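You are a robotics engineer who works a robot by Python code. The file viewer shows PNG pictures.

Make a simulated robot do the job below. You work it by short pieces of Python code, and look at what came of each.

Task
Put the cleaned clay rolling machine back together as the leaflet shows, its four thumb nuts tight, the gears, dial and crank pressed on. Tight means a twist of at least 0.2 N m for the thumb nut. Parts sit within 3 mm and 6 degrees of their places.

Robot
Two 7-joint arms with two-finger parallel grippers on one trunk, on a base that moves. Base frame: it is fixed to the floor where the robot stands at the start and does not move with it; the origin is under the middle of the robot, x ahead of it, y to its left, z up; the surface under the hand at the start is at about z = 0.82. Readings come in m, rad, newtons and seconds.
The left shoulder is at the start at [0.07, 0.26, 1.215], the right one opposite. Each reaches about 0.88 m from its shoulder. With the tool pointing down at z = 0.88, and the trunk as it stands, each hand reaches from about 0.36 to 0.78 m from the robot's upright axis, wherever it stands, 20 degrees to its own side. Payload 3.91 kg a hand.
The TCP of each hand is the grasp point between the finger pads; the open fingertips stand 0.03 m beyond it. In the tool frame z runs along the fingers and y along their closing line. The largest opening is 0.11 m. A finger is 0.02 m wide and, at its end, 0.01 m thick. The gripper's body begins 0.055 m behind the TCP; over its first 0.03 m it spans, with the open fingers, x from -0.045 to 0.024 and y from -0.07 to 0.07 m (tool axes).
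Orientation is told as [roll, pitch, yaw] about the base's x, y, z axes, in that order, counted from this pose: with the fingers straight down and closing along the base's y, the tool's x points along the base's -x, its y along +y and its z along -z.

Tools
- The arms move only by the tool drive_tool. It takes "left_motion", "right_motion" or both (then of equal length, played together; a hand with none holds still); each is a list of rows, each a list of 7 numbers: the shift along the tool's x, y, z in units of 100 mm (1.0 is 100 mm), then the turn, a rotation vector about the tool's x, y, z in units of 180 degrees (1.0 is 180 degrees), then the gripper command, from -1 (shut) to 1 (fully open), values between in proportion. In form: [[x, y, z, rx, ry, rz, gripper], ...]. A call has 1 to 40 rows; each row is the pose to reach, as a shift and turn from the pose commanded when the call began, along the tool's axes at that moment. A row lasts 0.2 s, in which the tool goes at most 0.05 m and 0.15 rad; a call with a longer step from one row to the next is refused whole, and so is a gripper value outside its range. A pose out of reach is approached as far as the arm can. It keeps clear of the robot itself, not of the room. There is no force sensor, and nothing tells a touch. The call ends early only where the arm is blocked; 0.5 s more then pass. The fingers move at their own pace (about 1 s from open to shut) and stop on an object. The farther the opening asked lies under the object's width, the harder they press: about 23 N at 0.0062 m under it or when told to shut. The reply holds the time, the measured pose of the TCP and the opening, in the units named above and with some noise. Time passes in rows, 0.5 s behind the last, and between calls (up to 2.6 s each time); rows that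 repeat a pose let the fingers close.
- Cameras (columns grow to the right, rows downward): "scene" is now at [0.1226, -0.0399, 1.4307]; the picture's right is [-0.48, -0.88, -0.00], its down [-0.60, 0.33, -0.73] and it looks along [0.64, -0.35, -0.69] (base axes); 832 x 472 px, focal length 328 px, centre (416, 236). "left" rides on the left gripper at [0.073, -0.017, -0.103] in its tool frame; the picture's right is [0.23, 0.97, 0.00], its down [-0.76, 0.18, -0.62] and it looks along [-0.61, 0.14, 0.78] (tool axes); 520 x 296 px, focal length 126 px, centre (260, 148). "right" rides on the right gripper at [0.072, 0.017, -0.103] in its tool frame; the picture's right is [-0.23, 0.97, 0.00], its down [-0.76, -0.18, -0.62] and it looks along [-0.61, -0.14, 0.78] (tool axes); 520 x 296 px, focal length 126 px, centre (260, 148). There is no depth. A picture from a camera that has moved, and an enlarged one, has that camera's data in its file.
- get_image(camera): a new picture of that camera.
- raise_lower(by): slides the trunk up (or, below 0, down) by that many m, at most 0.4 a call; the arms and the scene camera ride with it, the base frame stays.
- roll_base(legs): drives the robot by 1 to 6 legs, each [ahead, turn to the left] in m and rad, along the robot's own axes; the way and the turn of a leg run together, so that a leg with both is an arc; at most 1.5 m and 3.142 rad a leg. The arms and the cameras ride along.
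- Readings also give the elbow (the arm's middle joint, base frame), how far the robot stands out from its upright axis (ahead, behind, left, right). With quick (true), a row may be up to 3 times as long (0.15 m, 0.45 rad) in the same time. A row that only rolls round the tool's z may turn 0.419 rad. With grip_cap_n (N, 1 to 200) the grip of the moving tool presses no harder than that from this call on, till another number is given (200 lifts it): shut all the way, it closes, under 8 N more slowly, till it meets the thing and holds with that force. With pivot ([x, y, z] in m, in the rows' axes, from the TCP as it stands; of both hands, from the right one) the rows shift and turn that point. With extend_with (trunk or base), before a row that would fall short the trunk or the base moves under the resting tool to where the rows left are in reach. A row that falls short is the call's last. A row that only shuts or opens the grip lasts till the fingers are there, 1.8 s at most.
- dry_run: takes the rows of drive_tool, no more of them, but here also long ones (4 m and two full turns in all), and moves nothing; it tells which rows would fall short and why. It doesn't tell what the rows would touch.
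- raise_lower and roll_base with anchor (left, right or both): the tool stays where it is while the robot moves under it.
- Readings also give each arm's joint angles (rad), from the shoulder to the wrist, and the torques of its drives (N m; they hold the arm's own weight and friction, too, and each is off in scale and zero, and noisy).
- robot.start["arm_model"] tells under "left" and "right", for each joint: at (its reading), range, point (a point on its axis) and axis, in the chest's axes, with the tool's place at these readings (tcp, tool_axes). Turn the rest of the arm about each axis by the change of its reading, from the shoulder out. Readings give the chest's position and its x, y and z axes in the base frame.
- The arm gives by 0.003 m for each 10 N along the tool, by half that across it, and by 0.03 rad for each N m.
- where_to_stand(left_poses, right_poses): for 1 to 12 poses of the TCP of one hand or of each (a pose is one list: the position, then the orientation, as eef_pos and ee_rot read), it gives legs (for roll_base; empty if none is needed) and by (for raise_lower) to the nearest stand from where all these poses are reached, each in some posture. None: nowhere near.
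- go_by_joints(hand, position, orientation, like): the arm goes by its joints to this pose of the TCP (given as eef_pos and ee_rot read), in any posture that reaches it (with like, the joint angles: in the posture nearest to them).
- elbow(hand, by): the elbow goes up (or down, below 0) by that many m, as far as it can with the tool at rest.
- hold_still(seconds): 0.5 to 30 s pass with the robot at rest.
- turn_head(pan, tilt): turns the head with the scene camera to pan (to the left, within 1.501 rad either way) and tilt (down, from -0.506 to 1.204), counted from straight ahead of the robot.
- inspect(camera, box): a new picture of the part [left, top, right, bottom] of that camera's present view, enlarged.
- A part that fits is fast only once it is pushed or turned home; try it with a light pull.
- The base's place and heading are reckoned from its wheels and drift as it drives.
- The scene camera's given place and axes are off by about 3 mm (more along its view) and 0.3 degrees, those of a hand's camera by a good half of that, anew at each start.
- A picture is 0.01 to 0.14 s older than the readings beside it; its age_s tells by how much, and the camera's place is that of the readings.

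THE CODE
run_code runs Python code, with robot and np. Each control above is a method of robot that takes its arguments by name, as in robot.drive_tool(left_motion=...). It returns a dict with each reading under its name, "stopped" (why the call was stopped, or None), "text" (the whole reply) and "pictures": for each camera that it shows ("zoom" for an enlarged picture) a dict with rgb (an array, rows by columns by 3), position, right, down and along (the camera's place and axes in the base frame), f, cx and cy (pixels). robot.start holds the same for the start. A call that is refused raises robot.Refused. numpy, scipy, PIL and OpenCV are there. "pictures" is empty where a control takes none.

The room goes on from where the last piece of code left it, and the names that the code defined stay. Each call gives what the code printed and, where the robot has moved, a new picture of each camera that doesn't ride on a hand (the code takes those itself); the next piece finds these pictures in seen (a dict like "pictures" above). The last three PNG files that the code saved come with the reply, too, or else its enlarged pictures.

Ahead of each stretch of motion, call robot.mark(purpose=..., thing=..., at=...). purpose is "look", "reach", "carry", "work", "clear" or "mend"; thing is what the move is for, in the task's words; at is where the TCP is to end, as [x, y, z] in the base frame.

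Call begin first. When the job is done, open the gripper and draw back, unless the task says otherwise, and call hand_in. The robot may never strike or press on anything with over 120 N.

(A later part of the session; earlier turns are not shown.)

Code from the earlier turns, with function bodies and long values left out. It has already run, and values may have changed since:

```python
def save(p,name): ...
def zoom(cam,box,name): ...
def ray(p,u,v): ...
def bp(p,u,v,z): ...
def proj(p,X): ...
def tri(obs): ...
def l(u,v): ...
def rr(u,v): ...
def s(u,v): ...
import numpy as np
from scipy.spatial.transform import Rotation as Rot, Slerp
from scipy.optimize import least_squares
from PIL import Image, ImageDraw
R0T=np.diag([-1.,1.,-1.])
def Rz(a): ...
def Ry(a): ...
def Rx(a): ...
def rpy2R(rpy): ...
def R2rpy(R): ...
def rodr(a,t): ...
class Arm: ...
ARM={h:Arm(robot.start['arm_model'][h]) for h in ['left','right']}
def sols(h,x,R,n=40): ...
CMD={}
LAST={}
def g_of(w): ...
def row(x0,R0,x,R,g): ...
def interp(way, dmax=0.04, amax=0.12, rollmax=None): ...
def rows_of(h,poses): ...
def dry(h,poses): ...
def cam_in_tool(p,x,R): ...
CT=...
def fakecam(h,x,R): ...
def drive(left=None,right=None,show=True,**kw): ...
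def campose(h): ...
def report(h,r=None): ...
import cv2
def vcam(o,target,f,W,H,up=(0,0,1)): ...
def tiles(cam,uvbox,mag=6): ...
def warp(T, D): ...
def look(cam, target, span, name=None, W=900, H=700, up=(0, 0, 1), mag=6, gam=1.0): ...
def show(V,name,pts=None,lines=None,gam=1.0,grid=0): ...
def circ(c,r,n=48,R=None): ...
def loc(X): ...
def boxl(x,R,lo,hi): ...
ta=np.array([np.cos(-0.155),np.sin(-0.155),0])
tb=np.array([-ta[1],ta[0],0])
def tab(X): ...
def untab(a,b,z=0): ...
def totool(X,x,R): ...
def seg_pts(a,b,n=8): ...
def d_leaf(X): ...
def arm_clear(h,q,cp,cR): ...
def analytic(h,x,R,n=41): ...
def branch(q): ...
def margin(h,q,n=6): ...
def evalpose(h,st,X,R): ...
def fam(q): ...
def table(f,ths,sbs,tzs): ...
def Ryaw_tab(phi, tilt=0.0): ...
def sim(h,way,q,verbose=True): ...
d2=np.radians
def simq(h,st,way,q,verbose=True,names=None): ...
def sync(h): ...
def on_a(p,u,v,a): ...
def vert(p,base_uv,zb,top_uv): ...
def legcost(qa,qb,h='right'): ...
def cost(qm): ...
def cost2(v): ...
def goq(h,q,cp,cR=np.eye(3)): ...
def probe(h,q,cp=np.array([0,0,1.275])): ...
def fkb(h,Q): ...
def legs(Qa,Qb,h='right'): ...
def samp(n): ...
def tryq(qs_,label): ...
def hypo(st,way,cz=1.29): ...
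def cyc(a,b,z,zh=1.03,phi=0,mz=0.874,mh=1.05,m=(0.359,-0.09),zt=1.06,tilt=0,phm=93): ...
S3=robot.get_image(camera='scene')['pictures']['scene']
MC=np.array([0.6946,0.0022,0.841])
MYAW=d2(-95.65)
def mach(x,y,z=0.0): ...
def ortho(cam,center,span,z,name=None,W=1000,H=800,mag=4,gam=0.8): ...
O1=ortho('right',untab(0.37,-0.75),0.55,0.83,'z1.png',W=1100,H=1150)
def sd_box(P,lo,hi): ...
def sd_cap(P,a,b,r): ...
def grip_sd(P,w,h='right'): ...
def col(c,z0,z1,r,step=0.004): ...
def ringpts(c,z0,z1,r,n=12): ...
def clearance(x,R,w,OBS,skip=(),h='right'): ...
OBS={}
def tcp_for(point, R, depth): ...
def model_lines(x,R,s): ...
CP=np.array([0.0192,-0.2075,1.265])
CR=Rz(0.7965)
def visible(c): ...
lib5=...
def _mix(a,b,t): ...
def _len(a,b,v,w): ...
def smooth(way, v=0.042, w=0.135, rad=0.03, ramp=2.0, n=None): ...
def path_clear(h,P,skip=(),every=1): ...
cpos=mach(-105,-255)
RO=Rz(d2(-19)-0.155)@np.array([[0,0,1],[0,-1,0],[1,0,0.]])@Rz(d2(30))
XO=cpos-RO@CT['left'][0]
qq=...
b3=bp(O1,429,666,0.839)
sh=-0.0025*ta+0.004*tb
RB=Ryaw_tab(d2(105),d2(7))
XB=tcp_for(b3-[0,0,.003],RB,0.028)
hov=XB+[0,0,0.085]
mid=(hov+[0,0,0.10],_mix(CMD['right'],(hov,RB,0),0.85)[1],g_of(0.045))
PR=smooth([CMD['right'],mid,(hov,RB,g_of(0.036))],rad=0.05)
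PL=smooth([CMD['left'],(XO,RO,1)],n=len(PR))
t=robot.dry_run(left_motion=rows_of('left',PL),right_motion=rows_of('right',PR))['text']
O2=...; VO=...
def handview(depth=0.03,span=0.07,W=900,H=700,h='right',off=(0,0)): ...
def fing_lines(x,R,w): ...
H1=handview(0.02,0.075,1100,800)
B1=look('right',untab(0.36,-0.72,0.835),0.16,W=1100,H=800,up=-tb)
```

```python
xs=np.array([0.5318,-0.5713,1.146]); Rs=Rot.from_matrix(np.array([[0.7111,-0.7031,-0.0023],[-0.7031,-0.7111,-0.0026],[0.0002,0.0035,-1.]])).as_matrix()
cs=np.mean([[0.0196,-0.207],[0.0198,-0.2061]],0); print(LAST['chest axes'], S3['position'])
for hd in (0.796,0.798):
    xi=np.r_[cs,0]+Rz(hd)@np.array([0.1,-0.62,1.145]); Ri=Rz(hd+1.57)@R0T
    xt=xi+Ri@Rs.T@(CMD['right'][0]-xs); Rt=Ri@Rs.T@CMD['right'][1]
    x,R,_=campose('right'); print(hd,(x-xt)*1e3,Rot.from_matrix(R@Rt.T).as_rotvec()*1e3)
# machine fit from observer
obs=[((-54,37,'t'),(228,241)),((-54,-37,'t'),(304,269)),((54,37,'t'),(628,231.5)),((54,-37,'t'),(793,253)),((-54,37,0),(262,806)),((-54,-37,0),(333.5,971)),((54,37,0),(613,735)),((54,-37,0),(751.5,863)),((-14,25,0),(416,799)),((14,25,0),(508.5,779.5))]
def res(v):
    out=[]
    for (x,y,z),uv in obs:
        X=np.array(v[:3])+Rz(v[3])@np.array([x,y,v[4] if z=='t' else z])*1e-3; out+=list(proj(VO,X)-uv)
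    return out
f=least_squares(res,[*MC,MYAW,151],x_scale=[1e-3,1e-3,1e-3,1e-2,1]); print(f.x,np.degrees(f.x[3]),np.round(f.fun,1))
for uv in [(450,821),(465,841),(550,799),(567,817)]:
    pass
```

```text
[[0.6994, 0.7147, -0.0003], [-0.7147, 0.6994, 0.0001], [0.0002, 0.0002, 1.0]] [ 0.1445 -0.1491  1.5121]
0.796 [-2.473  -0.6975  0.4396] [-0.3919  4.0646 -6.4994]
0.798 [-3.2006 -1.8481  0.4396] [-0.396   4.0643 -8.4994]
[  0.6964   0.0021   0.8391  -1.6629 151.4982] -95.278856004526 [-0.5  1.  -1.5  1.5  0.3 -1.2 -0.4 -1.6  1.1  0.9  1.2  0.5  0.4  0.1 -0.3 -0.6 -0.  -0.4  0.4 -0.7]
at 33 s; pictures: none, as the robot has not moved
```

```python
MC=f.x[:3].copy(); MC[2]=0.840; MYAW=f.x[3]
for n,(x,y) in dict(rBL=(-54,37),rBR=(54,37),rFL=(-54,-37),rFR=(54,-37)).items(): OBS[n]=col(mach(x,y),0.841,0.992,0.003)
def resid(h='right'):
    x,R,_=campose(h); return x-CMD[h][0],R@CMD[h][1].T
def ff(x,R,g,h='right',res=None):
    dx,dR=res or resid(h); return (np.array(x)-dx,dR.T@R,g)
b3=bp(B1,796,548,0.8395); print(tab(b3))
XB=tcp_for(np.r_[b3[:2],0.8358],RB,0.0295); rs=resid()
g0=CMD['right'][2]
P=smooth([CMD['right'],ff(XB,RB,g0,res=rs)],v=0.025); print(len(P),path_clear('right',P,skip=('b3',)))
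P=P+[P[-1],(P[-1][0],P[-1][1],-1.0)]
robot.mark(purpose='reach',thing='first bushing',at=[float(k) for k in XB])
r=drive(right=P); x,R,_=campose('right'); print((x-XB)*1e3,Rot.from_matrix(R@RB.T).as_rotvec()*1e3)
H2=handview(0.028,0.055,1000,800)
top=np.r_[b3[:2],0.8395]
show(H2,'z1.png',lines=fing_lines(H2['x'],H2['R'],0.020)+[circ(top,.01),circ(top-[0,0,.006],.01),circ(top-[0,0,.012],.007)],gam=0.6,grid=100)
```

```text
[ 0.3261 -0.6913  0.8395]
6 (0.0106, 's1', 'body', 5)
right t 34.9 cmd [ 0.5962 -0.5773  0.8655] read-cmd [ 0.9602  1.885  -0.2048] cam-cmd [0.5429 1.5742 0.266 ] rot mrad [ 0.6  0.4 -1.1] w 0.0186
   q [ 1.593  0.757  2.135  1.857  0.885 -0.178 -1.866] tau [ 9.72 -1.07 -6.49  1.02 -0.16 -0.3   0.06] chest [0.0203, -0.2061, 1.2683]
[ 1.6649 -0.9735  0.6906] [-1.6237 -1.3177  1.2522]
at 35 s; pictures: scene, z1.png
```

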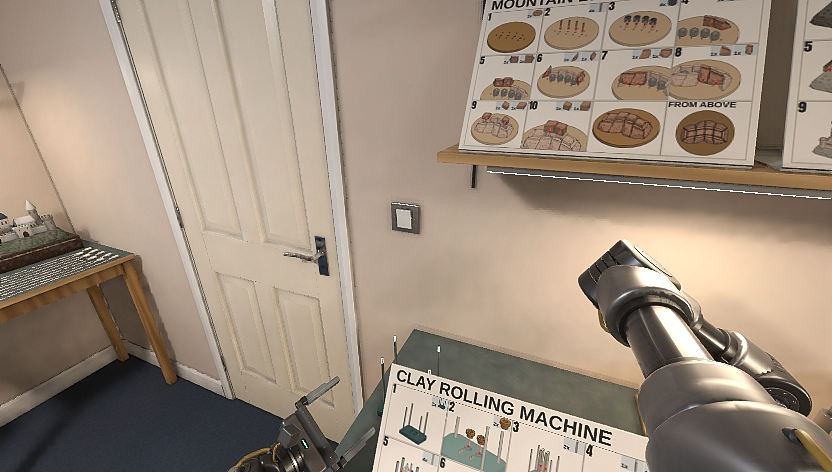

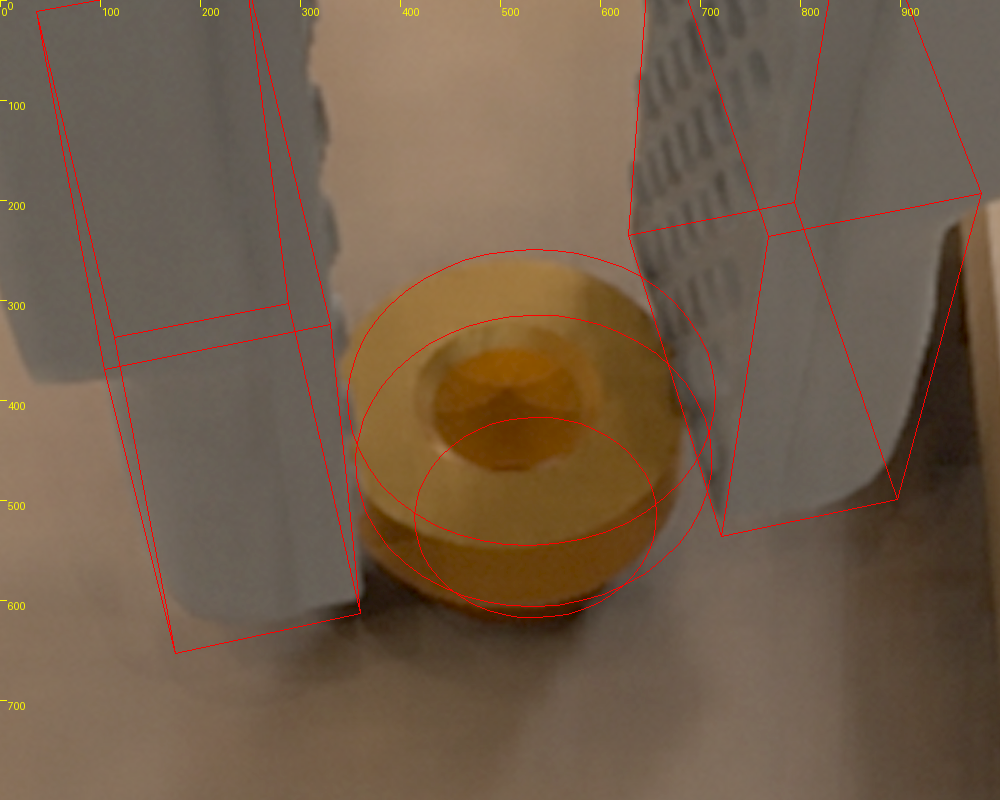

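```python
del OBS['b3']
print([(phi,clearance(tcp_for(mach(14,25,2),Ryaw_tab(d2(phi),d2(7)),0.0295),Ryaw_tab(d2(phi),d2(7)),0.03,OBS)) for phi in range(45,80,3)])
SHELF=np.array([untab(a,b,z) for a,z in ((0.40,1.40),(0.42,1.385),(0.5,1.385)) for b in np.arange(-1.1,-0.12,0.02)])
def chest():
    ax=np.array(LAST['chest axes']); return np.r_[CP[:2],LAST['chest position'][2]],CR
def arm_check(h,P,q=None):
    cp,cR=chest(); q=np.array(LAST[h+'_joint angles']) if q is None else q; cl=cs=1; E=0; m=9
    for x,R,g in P:
        q,e=ARM[h].ik(cR.T@(x-cp),cR.T@R,q,marg=0); E=max(E,e); cl=min(cl,arm_clear(h,q,cp,cR)); m=min(m,margin(h,q,7))
        W=ARM[h].fk(q)[2]@cR.T+cp
        for a,b,r in ((W[3],W[4],0.06),(W[4],W[5],0.058),(W[1],W[3],0.07)): cs=min(cs,sd_cap(SHELF,a,b,r).min())
    return dict(q=np.round(q,2),err=round(E,4),leaf=round(cl,3),shelf=round(cs,3),marg=round(m,2))
def go(P,skip=(),minc=0.006,run=True,h='right',**kw):
    c=path_clear(h,P,skip); a=arm_check(h,P); t=dry(h,P) if len(P)<=40 else 'too long'
    print(len(P),'rows',c,a,t[:200])
    if run and 'every' in t and c[0]>minc and a['leaf']>0.015 and a['shelf']>0.015: return drive(**{h:P},**kw)
    print('NOT RUN')
RM=Ryaw_tab(d2(60),d2(7)); XM=tcp_for(mach(14,25,2),RM,0.0295)
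x0,R0_,g0=CMD['right']
way=[CMD['right'],(x0+[0,0,0.16],R0_,-1),(untab(0.37,-0.40,1.05),Ryaw_tab(d2(80),d2(7)),-1),(np.r_[XM[:2],1.055],RM,-1),(np.r_[XM[:2],0.952],RM,-1)]
P=smooth(way,rad=[0.04,0.1,0.025]); P+=[P[-1]]
go(P,run=False)
```

```text
[(45, (0.0012, 'rBR', 'body')), (48, (0.0031, 'rBR', 'body')), (51, (0.0049, 'rBR', 'body')), (54, (0.0068, 'rBR', 'body')), (57, (0.0085, 'rBR', 'body')), (60, (0.0091, 'rBR', 'bump')), (63, (0.0077, 'rBR', 'bump')), (66, (0.0062, 'rBR', 'bump')), (69, (0.0046, 'rBR', 'bump')), (72, (0.0029, 'rBR', 'bump')), (75, (0.0011, 'rBR', 'bump')), (78, (-0.0006, 'rBR', 'bump'))]
23 rows (0.0106, 's1', 'body', 0) {'q': array([ 1.75, -0.03,  2.43,  1.03,  0.93,  0.68,  0.38]), 'err': np.float64(0.0), 'leaf': np.float64(0.099), 'shelf': np.float64(0.029), 'marg': np.float64(0.14)} every row is in reach
NOT RUN
at 35 s; pictures: scene
```

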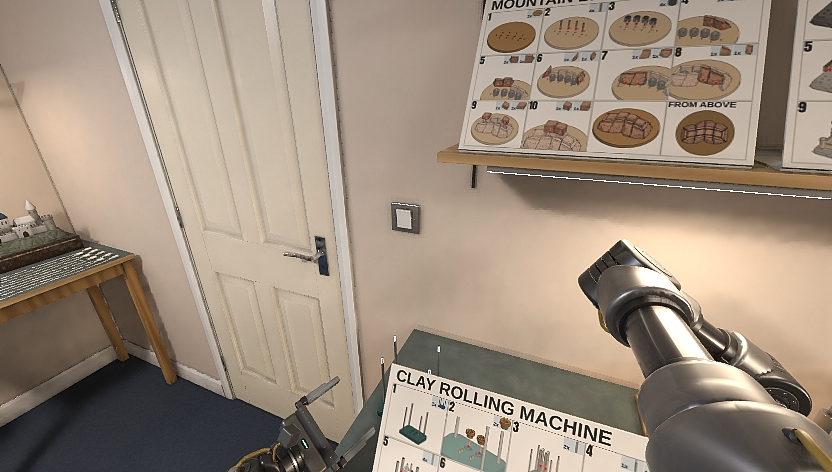

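```python
robot.mark(purpose='carry',thing='first bushing',at=[float(k) for k in XM])
r=go(P)
VO=look('left',mach(0,10,100),0.26,W=1000,H=1100); x,R,_=campose('right')
show(VO,'z1.png',pts=[mach(x_,y,z) for x_ in (-54,54) for y in (-37,37) for z in (0,151)]+[mach(x_,25,0) for x_ in (-14,14)],lines=fing_lines(x,R,0.02)+model_lines(x,R,1),gam=0.7,grid=100)
M1=look('right',mach(0,5,20),0.20,W=1100,H=900,up=-R[:,2]); show(M1,'z2.png',pts=[mach(x_,y,z) for x_ in (-54,54) for y in (-37,37) for z in (0,151)]+[mach(x_,25,0) for x_ in (-14,14)],gam=0.7,grid=100)
```

```text
23 rows (0.0106, 's1', 'body', 0) {'q': array([ 1.75, -0.03,  2.43,  1.03,  0.93,  0.68,  0.38]), 'err': np.float64(0.0), 'leaf': np.float64(0.099), 'shelf': np.float64(0.029), 'marg': np.float64(0.14)} every row is in reach
right t 39.7 cmd [ 0.7222 -0.0114  0.952 ] read-cmd [ 0.5629  2.2896 -0.2   ] cam-cmd [0.7126 1.2076 0.0881] rot mrad [ 3.  -1.4  3.5] w 0.0186
   q [ 1.716 -0.052  2.274  0.96   1.117  0.607  0.515] tau [26.45 -0.91 -4.52 -2.59  0.21 -0.07  0.  ] chest [0.0187, -0.207, 1.2605]
at 40 s; pictures: scene, z1.png, z2.png
```

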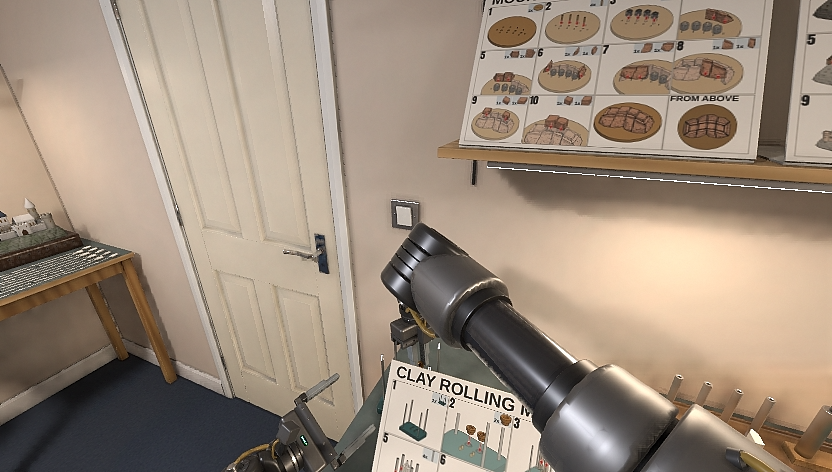

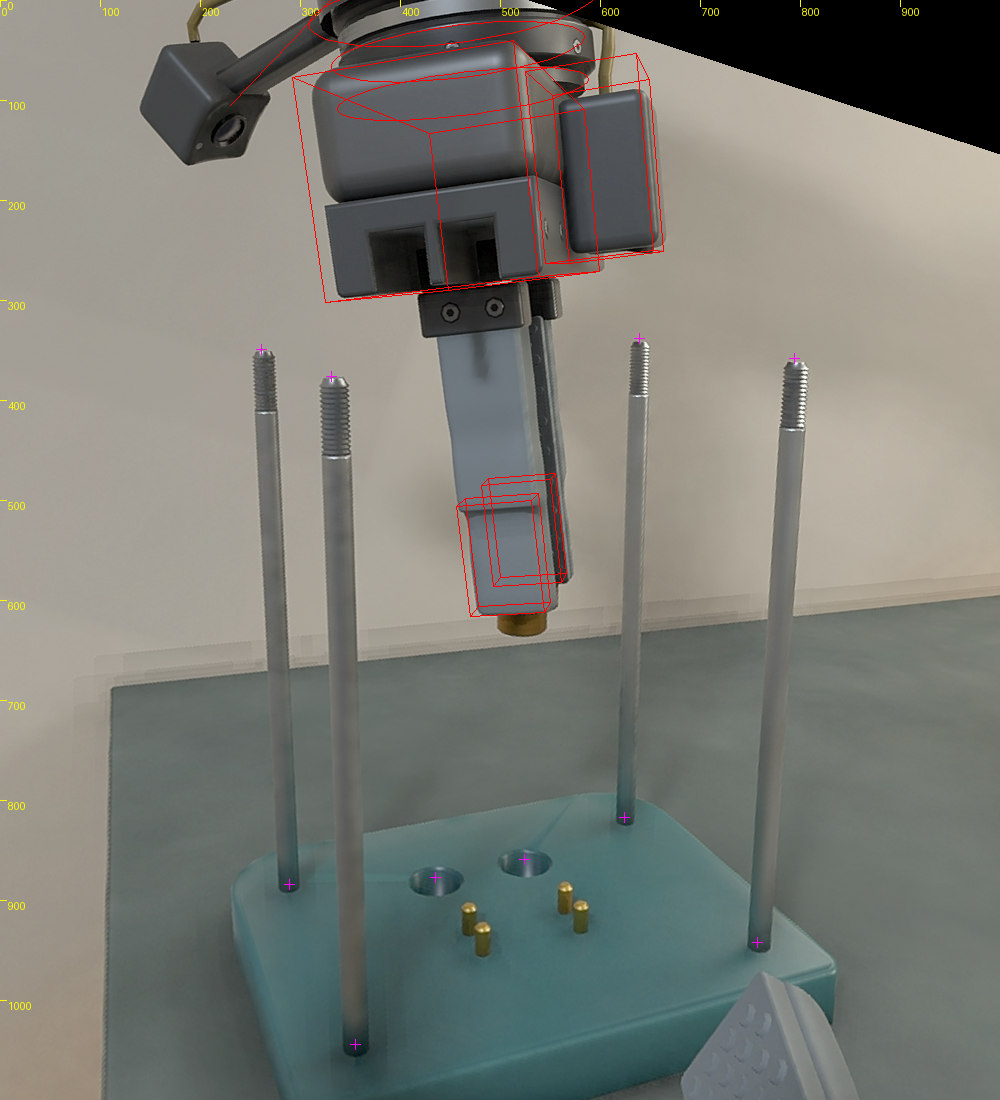

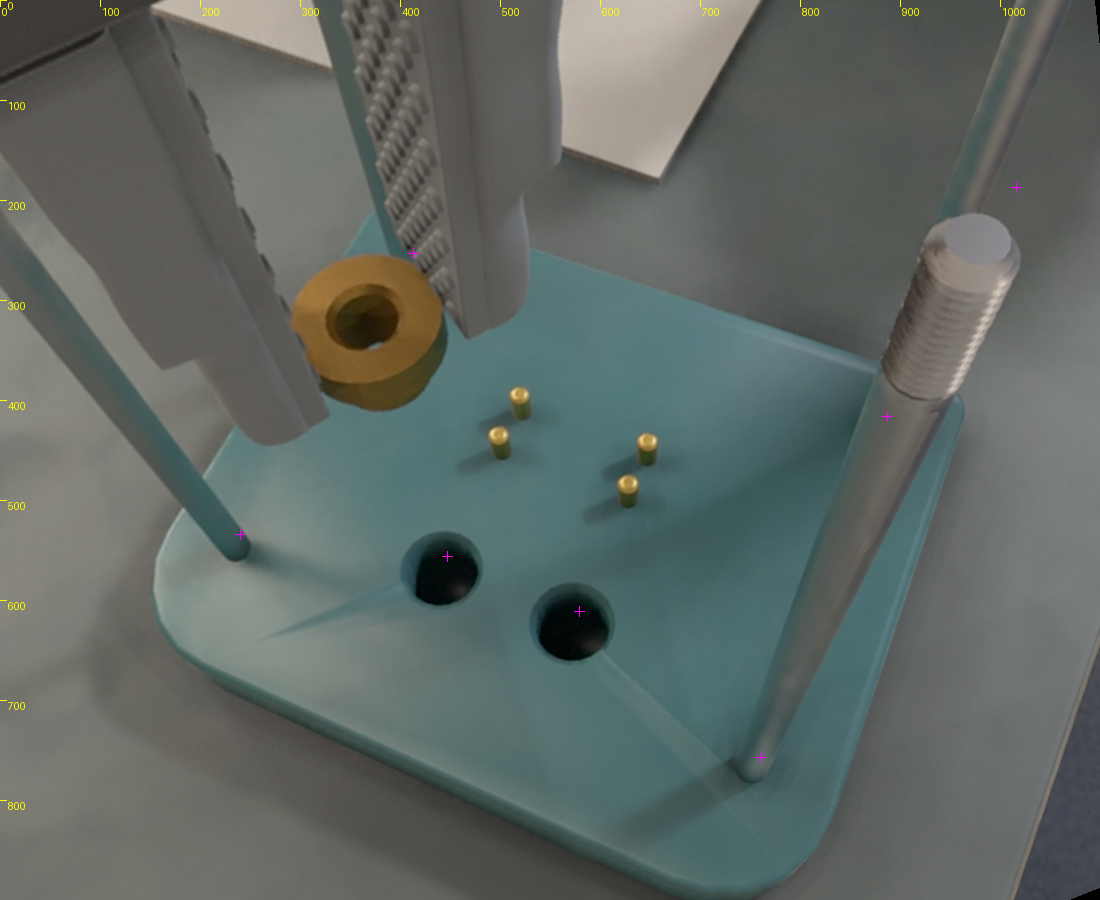

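```python
lib6=r'''
def cyl_sil(o,a,b,r,n=12):
    a=np.array(a);b=np.array(b); ax=(b-a)/np.linalg.norm(b-a); v=o-a; v=v-(v@ax)*ax; D=np.linalg.norm(v); v/=D; s=np.cross(ax,v)
    out=[]
    for sg in (1,-1):
        e=r*(v*r/D+sg*s*np.sqrt(1-(r/D)**2)); out.append(a+e+np.linspace(0,1,n)[:,None]*(b-a))
    return out
def arc(o,c,r,a0,a1,n=14,R=np.eye(3)):
    # arc of a circle (normal R[:,2]); angles in degrees counted from the side facing the camera
    v=R.T@(o-np.array(c)); t=np.arctan2(v[1],v[0])+np.radians(np.linspace(a0,a1,n))
    return np.array(c)+(np.c_[r*np.cos(t),r*np.sin(t),0*t])@R.T
def _edges(V,Ls,rad):
    if 'sm' not in V: V['sm']=cv2.GaussianBlur(np.sqrt(V['rgb'].astype(np.float32)/255),(0,0),1.2)
    U=[];N=[]
    for L in Ls:
        uv=proj(V,L); t=np.gradient(uv,axis=0); t/=np.linalg.norm(t,axis=1)[:,None]+1e-9; U.append(uv); N.append(np.c_[-t[:,1],t[:,0]])
    U=np.vstack(U);N=np.vstack(N); s=np.arange(-rad-1,rad+1.01,0.5); T=np.c_[N[:,1],-N[:,0]]; prof=0
    for k in (-2,0,2):
        G=(U+k*T)[:,None,:]+s[None,:,None]*N[:,None,:]-0.5
        prof=prof+cv2.remap(V['sm'],G[...,0].astype(np.float32),G[...,1].astype(np.float32),cv2.INTER_LINEAR)/3
    g=np.linalg.norm(prof[:,2:]-prof[:,:-2],axis=2); sc=s[1:-1]
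    pk=(g[:,1:-1]>=g[:,:-2])&(g[:,1:-1]>=g[:,2:]); w=np.where(pk,np.sqrt(g[:,1:-1])*np.exp(-0.5*(sc[1:-1]/(0.7*rad))**2),0); i=w.argmax(1)+1; j=np.arange(len(U))
    a,b,c=g[j,i-1],g[j,i],g[j,i+1]; d=sc[i]+0.25*(a-c)/np.minimum(a-2*b+c,-1e-9)
    H,W=V['rgb'].shape[:2]; ok=(w.max(1)>0)&(b>0.004)&(U[:,0]>3)&(U[:,0]<W-3)&(U[:,1]>3)&(U[:,1]<H-3)
    return U+d[:,None]*N,N,np.where(ok,np.minimum(1,b/0.015),0)
def edgefit(views,model,p0,rads=(8,5,3),prior=None,verbose=True):
    # model(p,V)-> list of 3D polylines ; p in mm / mrad ; prior: sigmas
    p=np.array(p0,float); p0=p.copy(); prior=np.full(len(p),1e3) if prior is None else np.array(prior,float)
    for rad in rads:
        E=[_edges(V,model(p,V),rad) for V in views]
        def res(q):
            return np.concatenate([((np.vstack([proj(V,L) for L in model(q,V)])-e[0])*e[1]).sum(1)*e[2] for V,e in zip(views,E)]+[(q-p0)/prior])
        f=least_squares(res,p,loss='cauchy',f_scale=max(0.7,rad/5),diff_step=None); p=f.x
    r=f.fun[:-len(p)]; r=r[r!=0]
    if verbose: print('fit',np.round(p,2),'n',len(r),'med px',round(float(np.median(np.abs(r))),2),'in',round(float((np.abs(r)<1.5).mean()),2))
    return p
'''
open('lib6.py','w').write(lib6); exec(lib6)
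MC0=MC.copy(); MY0=MYAW
def mframe(p): return MC0+np.array(p[:3])*1e-3, Rot.from_rotvec(np.array([p[4],p[5],0])*1e-3).as_matrix()@Rz(MY0+p[3]*1e-3) if len(p)>4 else Rz(MY0+p[3]*1e-3)
ptsM1=[((14,25,0),(441.5,568)),((-14,25,0),(572,621.5)),((54,37,0),(236,546)),((-54,37,0),(752,768)),((-54,37,151.5),(978,238)),((14,-3,8),(499,433)),((14,-13,8),(520,394)),((-14,-3,8),(628,482)),((-14,-13,8),(648,440))]
ptsO=[((-54,37,151.5),(264,351)),((-54,-37,151.5),(334,378)),((54,37,151.5),(640,341)),((54,-37,151.5),(796,361)),((-54,37,0),(288.5,887)),((-54,-37,0),(356,1049)),((54,37,0),(625,821)),((54,-37,0),(760,946)),((-14,25,0),(436.5,881)),((14,25,0),(525,863)),((-14,-3,8),(469.5,904)),((-14,-13,8),(483,923)),((14,-3,8),(566,883)),((14,-13,8),(581,902))]
def pnp(V,pts,n=6,rs=4.0):
    def res(p):
        c,R=mframe(p); return np.r_[np.concatenate([proj(V,c+R@np.array(m)*1e-3)-uv for m,uv in pts]),np.array(p[4:])/rs]
    f=least_squares(res,np.zeros(n)); print(np.round(f.x,2),np.round(f.fun,1)); return f.x
pR=pnp(M1,ptsM1); pO=pnp(VO,ptsO)
```

```text
[ 1.39 -1.39 -3.46  1.82 -0.91  2.41] [-0.3  0.7 -0.1  1.3  1.   1.  -1.7 -0.4  0.1 -0.1 -0.3 -0.2  0.  -1.4  0.8 -0.1  0.5 -0.4 -0.2  0.6]
[-0.02 -0.07 -0.79  0.72  1.49  0.24] [-0.5 -0.2 -0.1 -0.5  0.2 -0.3  0.1 -0.1  1.3  0.2  0.9 -1.2  0.3 -0.3 -1.4 -0.4 -0.5 -0.6  0.1 -0.9  0.   0.9  0.1  1.6 -0.7  1.2  0.2  0.7  0.4  0.1]
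at 40 s; pictures: none, as the robot has not moved
```

```python
def toM(V,p):
    c,R=mframe(p); W=dict(V); W['position']=R.T@(V['position']-c)
    for k in ('along','right','down'): W[k]=R.T@V[k]
    return W
def Mpt(p,m): c,R=mframe(p); return c+R@np.array(m)*1e-3
def tiltR(a,b): return Rot.from_rotvec([a*1e-3,b*1e-3,0]).as_matrix()
def mm(*v): return np.array(v,float)*1e-3
def sbs(files,name):
    ims=[Image.open(f) for f in files]; W=sum(i.width for i in ims); H=max(i.height for i in ims); o=Image.new('RGB',(W,H)); x=0
    for i in ims: o.paste(i,(x,0)); x+=i.width
    o.save(name)
def shows(Vs,model,p,name='z1.png',gam=0.6):
    for i,V in enumerate(Vs): show(V,f'/tmp/_t{i}.png',lines=model(p,V) if model else None,gam=gam,grid=100)
    sbs([f'/tmp/_t{i}.png' for i in range(len(Vs))],name)
X,e=tri([(toM(M1,pR),370,317),(toM(VO,pO),521,590)]); print(X*1e3,e)
A=toM(handview(0.028,0.04,600,600),pR); Bv=toM(look('left',Mpt(pO,X*1e3-[0,0,6]),0.05,W=600,H=600),pO)
def bush(p,V):
    c=mm(*p[:3]); R=tiltR(p[3],p[4]); o=V['position']; z=R[:,2]*1e-3
    if V['cam']=='right': return [arc(o,c,.01,-55,55,R=R),arc(o,c,.01,130,230,R=R),arc(o,c,p[5]*1e-3,0,350,24,R=R),arc(o,c-z*p[6],.01,-45,45,R=R)]
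    return cyl_sil(o,c-z*(p[6]+1.5),c-z*(p[7]-1.5),p[8]*1e-3,6)+[arc(o,c-z*p[7],p[8]*1e-3-0.0005,-50,50,R=R)]
p=edgefit([A,Bv],bush,[*(X*1e3),0,0,5,6,12,7],rads=(14,8,4),prior=[9,9,9,10,10,1,1,1,1])
shows([A,Bv],bush,p); pb=p
```

```text
[11.3748 22.446  85.5522] [0.0003322699550840104, 0.000332269955084011]
fit [11.76 23.05 86.58  7.09  3.52  5.18  7.4  12.87  6.89] n 84 med px 0.4 in 0.88
at 40 s; pictures: _t0.png, _t1.png, z1.png
```

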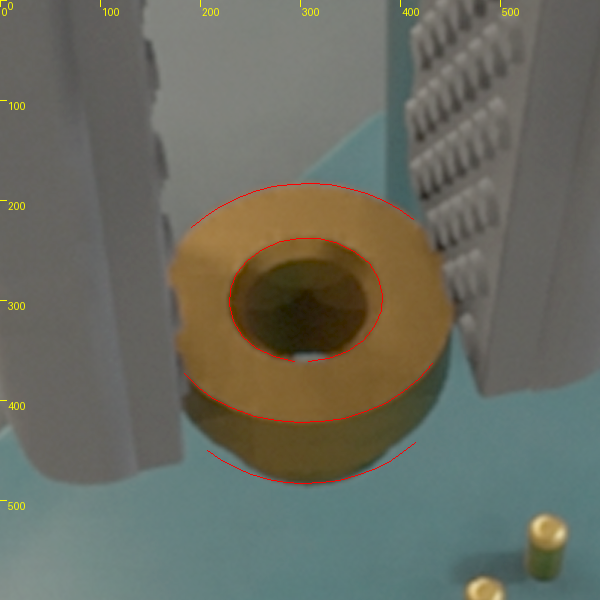

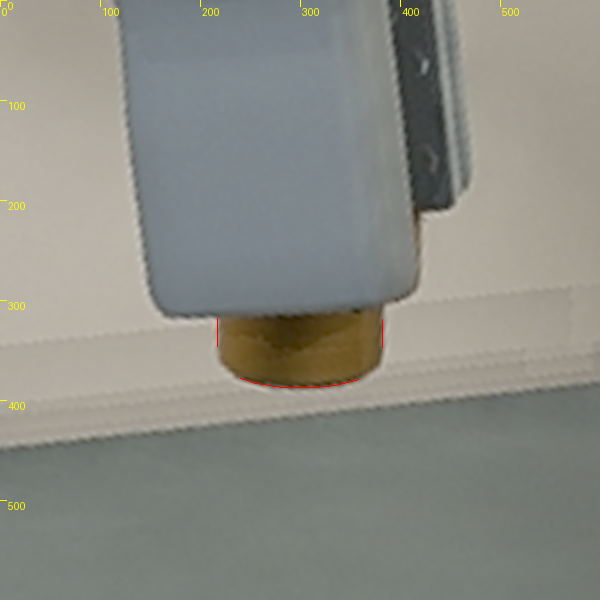

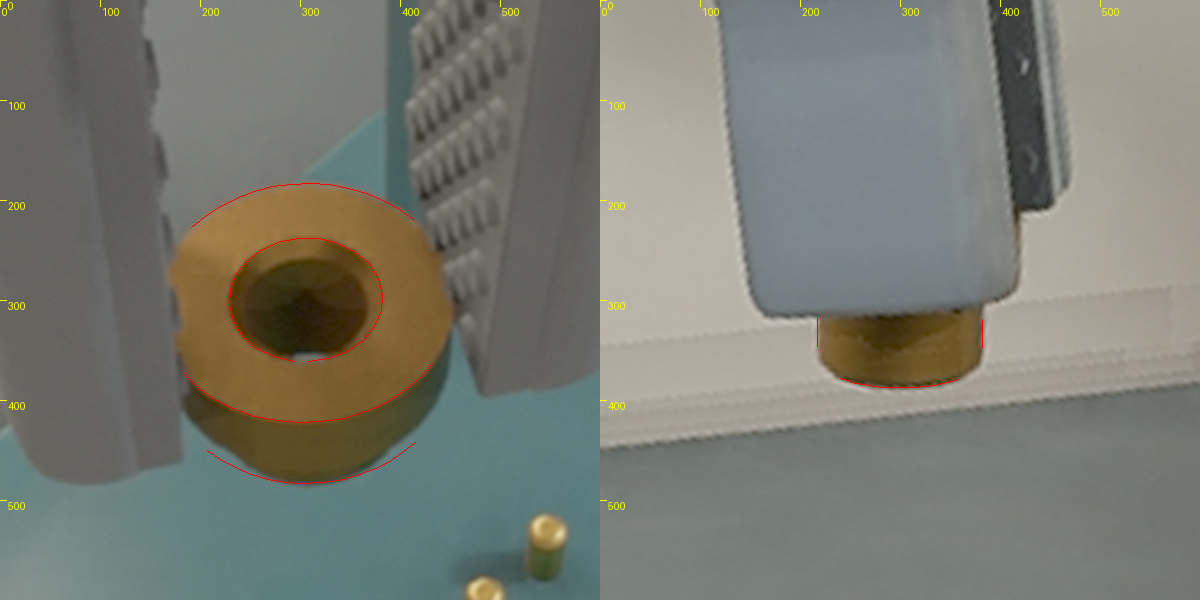

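```python
def draw(V,lines=None,pts=None,gam=0.6,grid=100):
    a=V['rgb']
    if gam!=1.0: a=(255*(a/255.)**gam).astype(np.uint8)
    im=Image.fromarray(a); d=ImageDraw.Draw(im)
    if grid:
        for u in range(0,im.width,grid): d.line([(u,0),(u,6)],fill='yellow'); d.text((u+2,6),str(u),fill='yellow')
        for v in range(0,im.height,grid): d.line([(0,v),(6,v)],fill='yellow'); d.text((8,v),str(v),fill='yellow')
    for L in lines or []:
        uv=proj(V,np.array(L))-0.5; d.line([tuple(x) for x in uv],fill=(255,0,0),width=1)
    if pts is not None:
        for u,v in proj(V,np.array(pts).reshape(-1,3))-0.5: d.line([(u-5,v),(u+5,v)],fill=(255,0,255)); d.line([(u,v-5),(u,v+5)],fill=(255,0,255))
    return im
def shows(Vs,model=None,p=None,name='z1.png',gam=0.6,extra=None):
    ims=[draw(V,(model(p,V) if model else [])+(extra(V) if extra else []),gam=gam) for V in Vs]
    o=Image.new('RGB',(sum(i.width for i in ims),max(i.height for i in ims))); x=0
    for i in ims: o.paste(i,(x,0)); x+=i.width
    o.save(name)
for n,(x_,y) in dict(rBL=(-54,37),rBR=(54,37),rFL=(-54,-37),rFR=(54,-37)).items(): OBS[n]=col(Mpt(pR,(x_,y,80)),0.84,0.991,0.003)
RMACH=Rz(MY0)
def rel(d,g=None,h='right',dR=None,pivot=None):
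    x,R,g0=CMD[h]; x2=x+RMACH@np.array(d)*1e-3
    if dR is not None:
        Q=Rot.from_rotvec(RMACH@np.array(dR)*1e-3).as_matrix(); R=Q@R
        if pivot is not None: x2=x2+(Q@(x-pivot)-(x-pivot))
    return (x2,R,g0 if g is None else g)
T=rel([14-pb[0],25-pb[1],16-pb[2]]); T1_=rel([14-pb[0],25-pb[1],-15])
P=smooth([CMD['right'],T1_,T],v=0.018,rad=0.005); P+=[P[-1]]
r=go(P,minc=0.005)
def mach_model(p,V):   # in machine frame of V, small correction p
    o=V['position']; Ls=[]
    for x_ in (-14,14): Ls.append(arc(o,mm(x_,25,0),0.008,0,345,24))
    for x_ in (-14,14):
        for y in (-3,-13): Ls+=cyl_sil(o,mm(x_,y,1),mm(x_,y,6),0.002,4)
    return Ls
A=toM(handview(0.034,0.075,750,700),pR); Bv=toM(look('left',Mpt(pO,(6,15,8)),0.07,W=750,H=700),pO)
shows([A,Bv],bush,[14,25,16,0,0,5.18,6,12.9,6.9],extra=lambda V:mach_model(None,V))
```

```text
7 rows (0.0084, 'rBR', 'bump', 2) {'q': array([ 1.58, -0.01,  2.32,  0.84,  1.04,  0.58,  0.53]), 'err': np.float64(0.0), 'leaf': np.float64(0.071), 'shelf': np.float64(0.122), 'marg': np.float64(0.24)} every row is in reach
right t 41.3 cmd [ 0.724  -0.0138  0.8814] read-cmd [-0.8748  2.5028 -0.7247] cam-cmd [0.5798 3.5541 0.429 ] rot mrad [ 1.4 -3.2  2.2] w 0.0186
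   q [ 1.557 -0.009  2.274  0.805  1.084  0.555  0.576] tau [27.06 -0.93 -4.23 -2.35  0.27 -0.05  0.02] chest [0.0192, -0.206, 1.2615]
at 41 s; pictures: scene, z1.png
```

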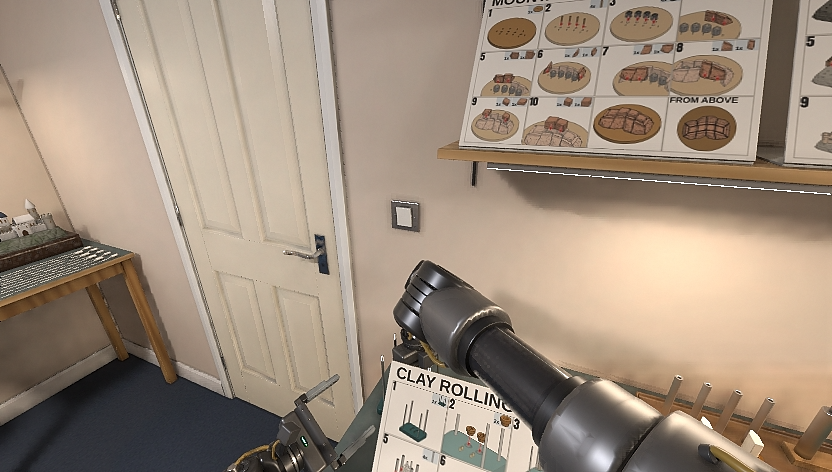

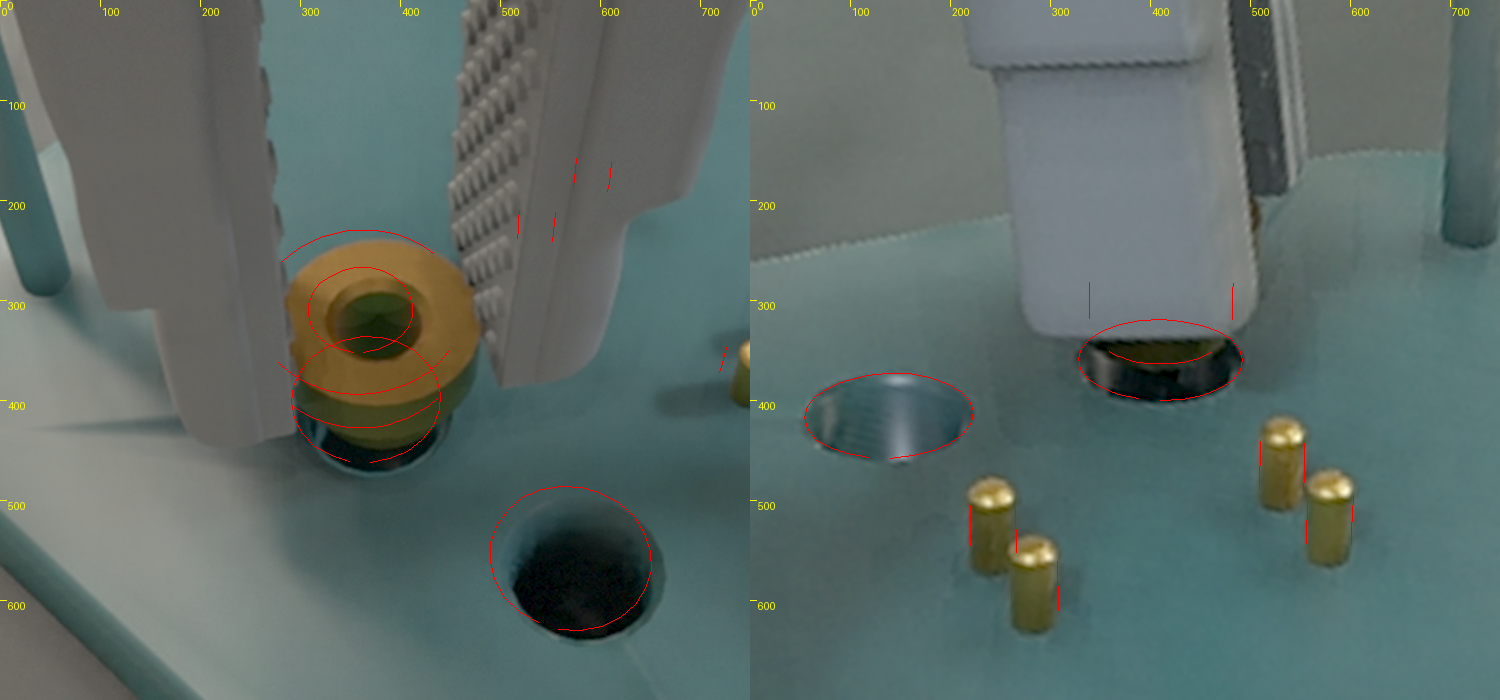

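```python
print(A['src']['position'],A['src']['age_s'],Bv['src']['position'],VO['src']['position'],M1['src']['age_s'])
for i in range(3):
    x,R,p=campose('right'); print(p['position'],p['age_s'],(x-CMD['right'][0])*1e3)
A0=handview(0.034,0.13,1100,900); 
def mfeat(which):
    def model(p,V):
        c,R=mframe(p); o=V['position']; Ls=[]; f=lambda *m:c+R@mm(*m)
        for w in which:
            if w=='hL': Ls.append(arc(o,f(-14,25,0),0.008,0,345,24,R))
            if w=='hR': Ls.append(arc(o,f(14,25,0),0.008,0,345,24,R))
            if w=='hRn': Ls.append(arc(o,f(14,25,0),0.008,-50,50,10,R))
            if w=='hLn': Ls.append(arc(o,f(-14,25,0),0.008,-50,50,10,R))
            if w[0]=='p':
                x_=-14 if w[1]=='L' else 14
                for y in (-3,-13): Ls+=cyl_sil(o,f(x_,y,1),f(x_,y,6),0.002,4)+[arc(o,f(x_,y,0),0.002,-50,50,4,R)]
            if w[0]=='r':
                x_=-54 if w[2]=='L' else 54; y=37 if w[1]=='B' else -37; z0,z1=[float(k) for k in w[3:].split(':')]
                Ls+=cyl_sil(o,f(x_,y,max(z0,2)),f(x_,y,z1),0.003,12)
                if z0==0: Ls.append(arc(o,f(x_,y,0),0.003,-50,50,5,R))
        return Ls
    return model
mdl=mfeat(['hL','hRn','pL','rBR0:40'])
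p2=edgefit([A0],mdl,pR,rads=(16,8,4),prior=[9,9,9,3,3,3]); shows([A0],mdl,p2)
```

```text
[0.7901 0.0445 0.9756] 0.024 [0.4507 0.132  1.0127] [0.4507 0.1319 1.0128] 0.031
[0.7901 0.0445 0.9756] 0.024 [0.5798 3.5541 0.429 ]
[0.7901 0.0445 0.9756] 0.024 [0.5798 3.5541 0.429 ]
[0.7901 0.0445 0.9756] 0.024 [0.5798 3.5541 0.429 ]
fit [  2.09   0.16  -3.08   1.14  11.57 -14.22] n 85 med px 0.82 in 0.79
at 41 s; pictures: z1.png
```

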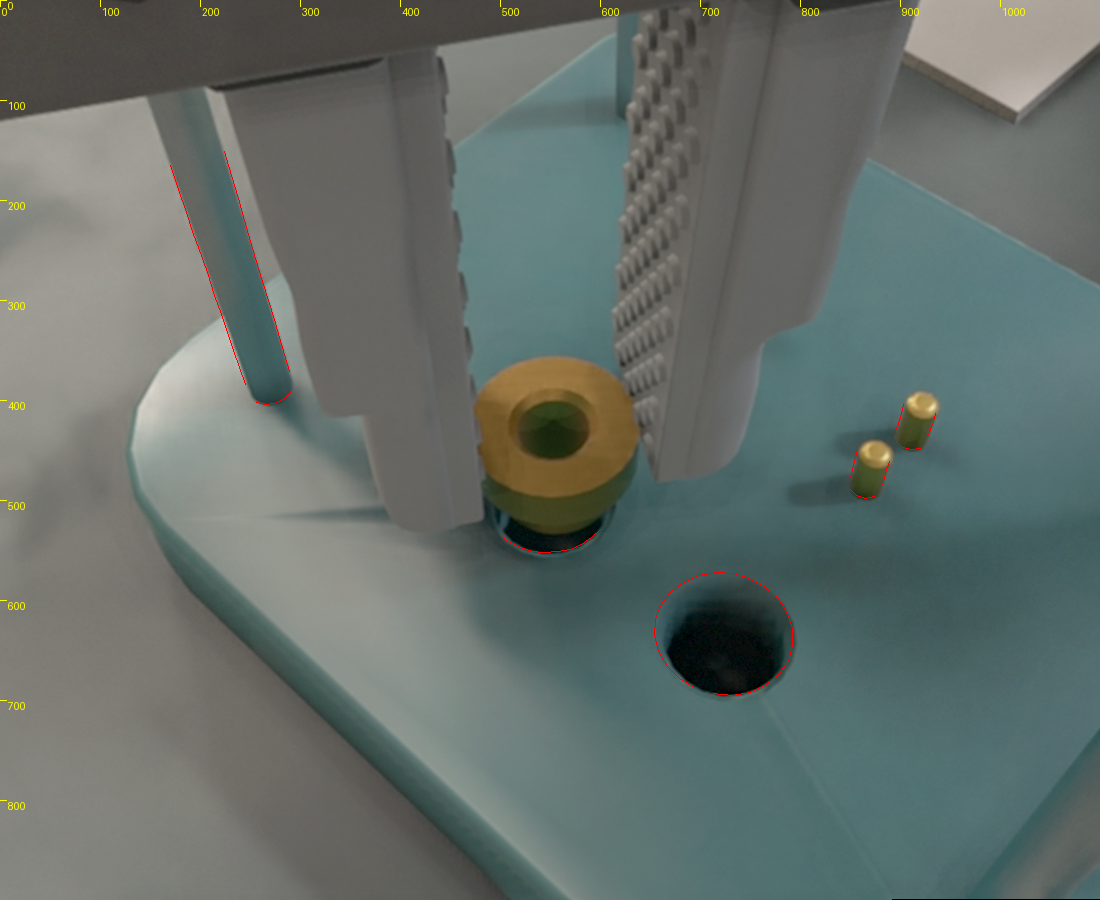

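```python
s=open('lib6.py').read()
s=s.replace("return np.concatenate([((np.vstack([proj(V,L) for L in model(q,V)])-e[0])*e[1]).sum(1)*e[2] for V,e in zip(views,E)]+[(q-p0)/prior])","r=np.concatenate([((np.vstack([proj(V,L) for L in model(q,V)])-e[0])*e[1]).sum(1) for V,e in zip(views,E)]); w=np.concatenate([e[2] for e in E]); k=max(0.8,rad/4)\n            return np.r_[w*np.sign(r)*k*np.sqrt(np.log1p((r/k)**2)),3*(q-p0)/prior]").replace("f=least_squares(res,p,loss='cauchy',f_scale=max(0.7,rad/5),diff_step=None)","f=least_squares(res,p,max_nfev=25)")
open('lib6.py','w').write(s); exec(s)
p2=edgefit([A0],mdl,pR,rads=(16,8,4),prior=[9,9,9,2,2,2])
A=toM(A0,p2)
def bush(p,V):
    c=mm(*p[:3]); o=V['position']; z=mm(0,0,1)
    if V['cam']=='right': return [arc(o,c,.01,-55,55),arc(o,c,.01,130,230),arc(o,c,.00518,0,350,24)]
    return [arc(o,c-z*12.9,0.0064,-50,50)]
pb=edgefit([A,Bv],bush,[14,25,16],rads=(12,6,3)); shows([A,Bv],bush,pb)
```

```text
fit [ 1.73  0.03 -3.39  1.76 -0.9   2.2 ] n 84 med px 0.83 in 0.94
fit [13.36 24.41 15.84] n 65 med px 0.38 in 1.0
at 41 s; pictures: z1.png
```

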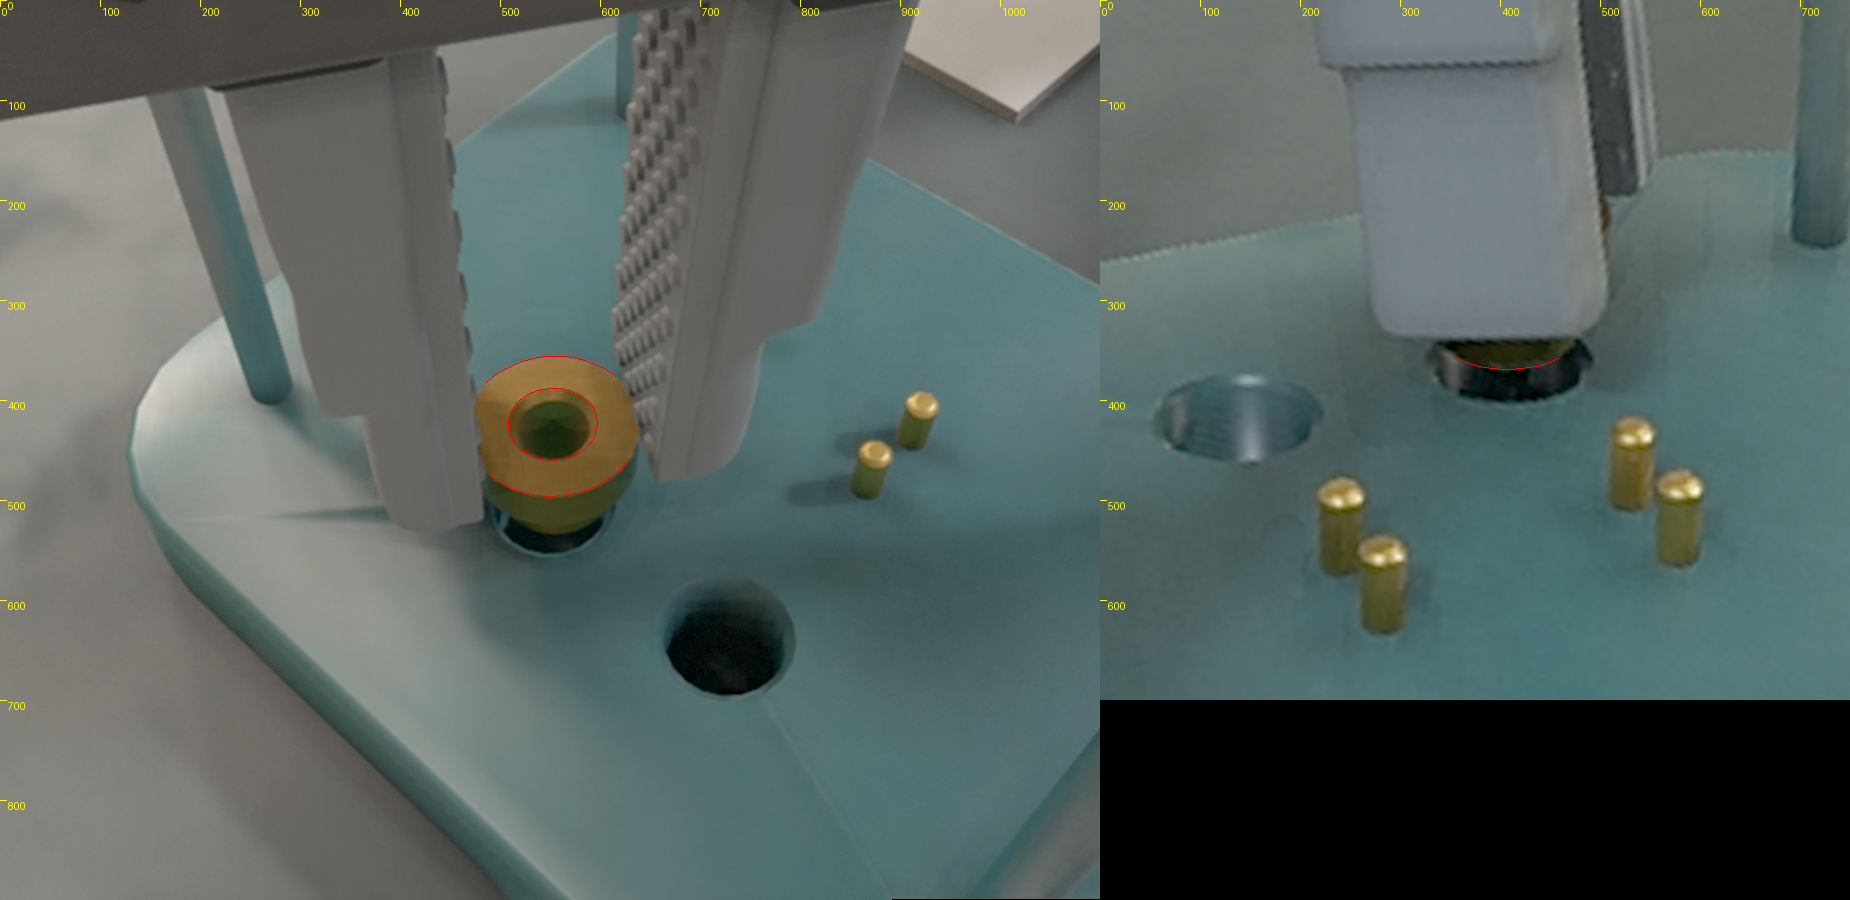

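```python
def force(r0,r1,h='right'):
    q=np.array(r1[h+'_joint angles']); J=ARM[h].jac(q); dt=np.array(r1[h+'_joint torques'])-np.array(r0[h+'_joint torques'])
    W=np.diag([1,1,1,1,4,4,8.]); A=np.vstack([W@J.T,np.c_[np.zeros((3,3)),np.eye(3)*3]]); w=np.linalg.lstsq(A,np.r_[W@dt,0,0,0],rcond=None)[0]
    return np.round(RMACH.T@CR@w[:3],1),np.round(RMACH.T@CR@w[3:],2)   # what the hand exerts, machine frame
r0=dict(LAST)
dx,dy=14-pb[0],25-pb[1]
P=[rel([dx,dy,-1]),rel([dx,dy,-4]),rel([dx,dy,-7]),rel([dx,dy,-10]),rel([dx,dy,-12.5])]
robot.mark(purpose='work',thing='first bushing',at=[float(k) for k in rel([dx,dy,-10])[0]])
r=drive(right=P); print(force(r0,r))
A0=handview(0.034,0.13,1100,900); p2=edgefit([A0],mfeat(['hL','pL','rBR0:40']),p2,rads=(16,8,4),prior=[9,9,9,2,2,2]); A=toM(A0,p2)
Bv=toM(look('left',Mpt(pO,(6,15,8)),0.07,W=750,H=900),pO)
pb=edgefit([A],bush,[14,25,6.5],rads=(12,6,3),prior=[1,1,9]); shows([A,Bv],bush,pb)
```

```text
right t 42.6 cmd [ 0.7245 -0.0145  0.8689] read-cmd [-0.1048  2.2927  1.7753] cam-cmd [-0.0673  1.6131  2.261 ] rot mrad [ 2.8 -4.6  3.2] w 0.0186
   q [1.525 0.    2.25  0.756 1.108 0.538 0.613] tau [24.76 -0.68 -3.82 -1.65  0.29 -0.02  0.04] chest [0.0178, -0.2064, 1.2589]
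(array([ 0.7, -0.3, -3.7]), array([-0.01,  0.02, -0.02]))
fit [ 1.41 -1.73 -3.35  2.07 -0.78  2.14] n 74 med px 0.77 in 0.92
fit [13.81 25.27  5.93] n 50 med px 0.22 in 1.0
at 43 s; pictures: scene, z1.png
```

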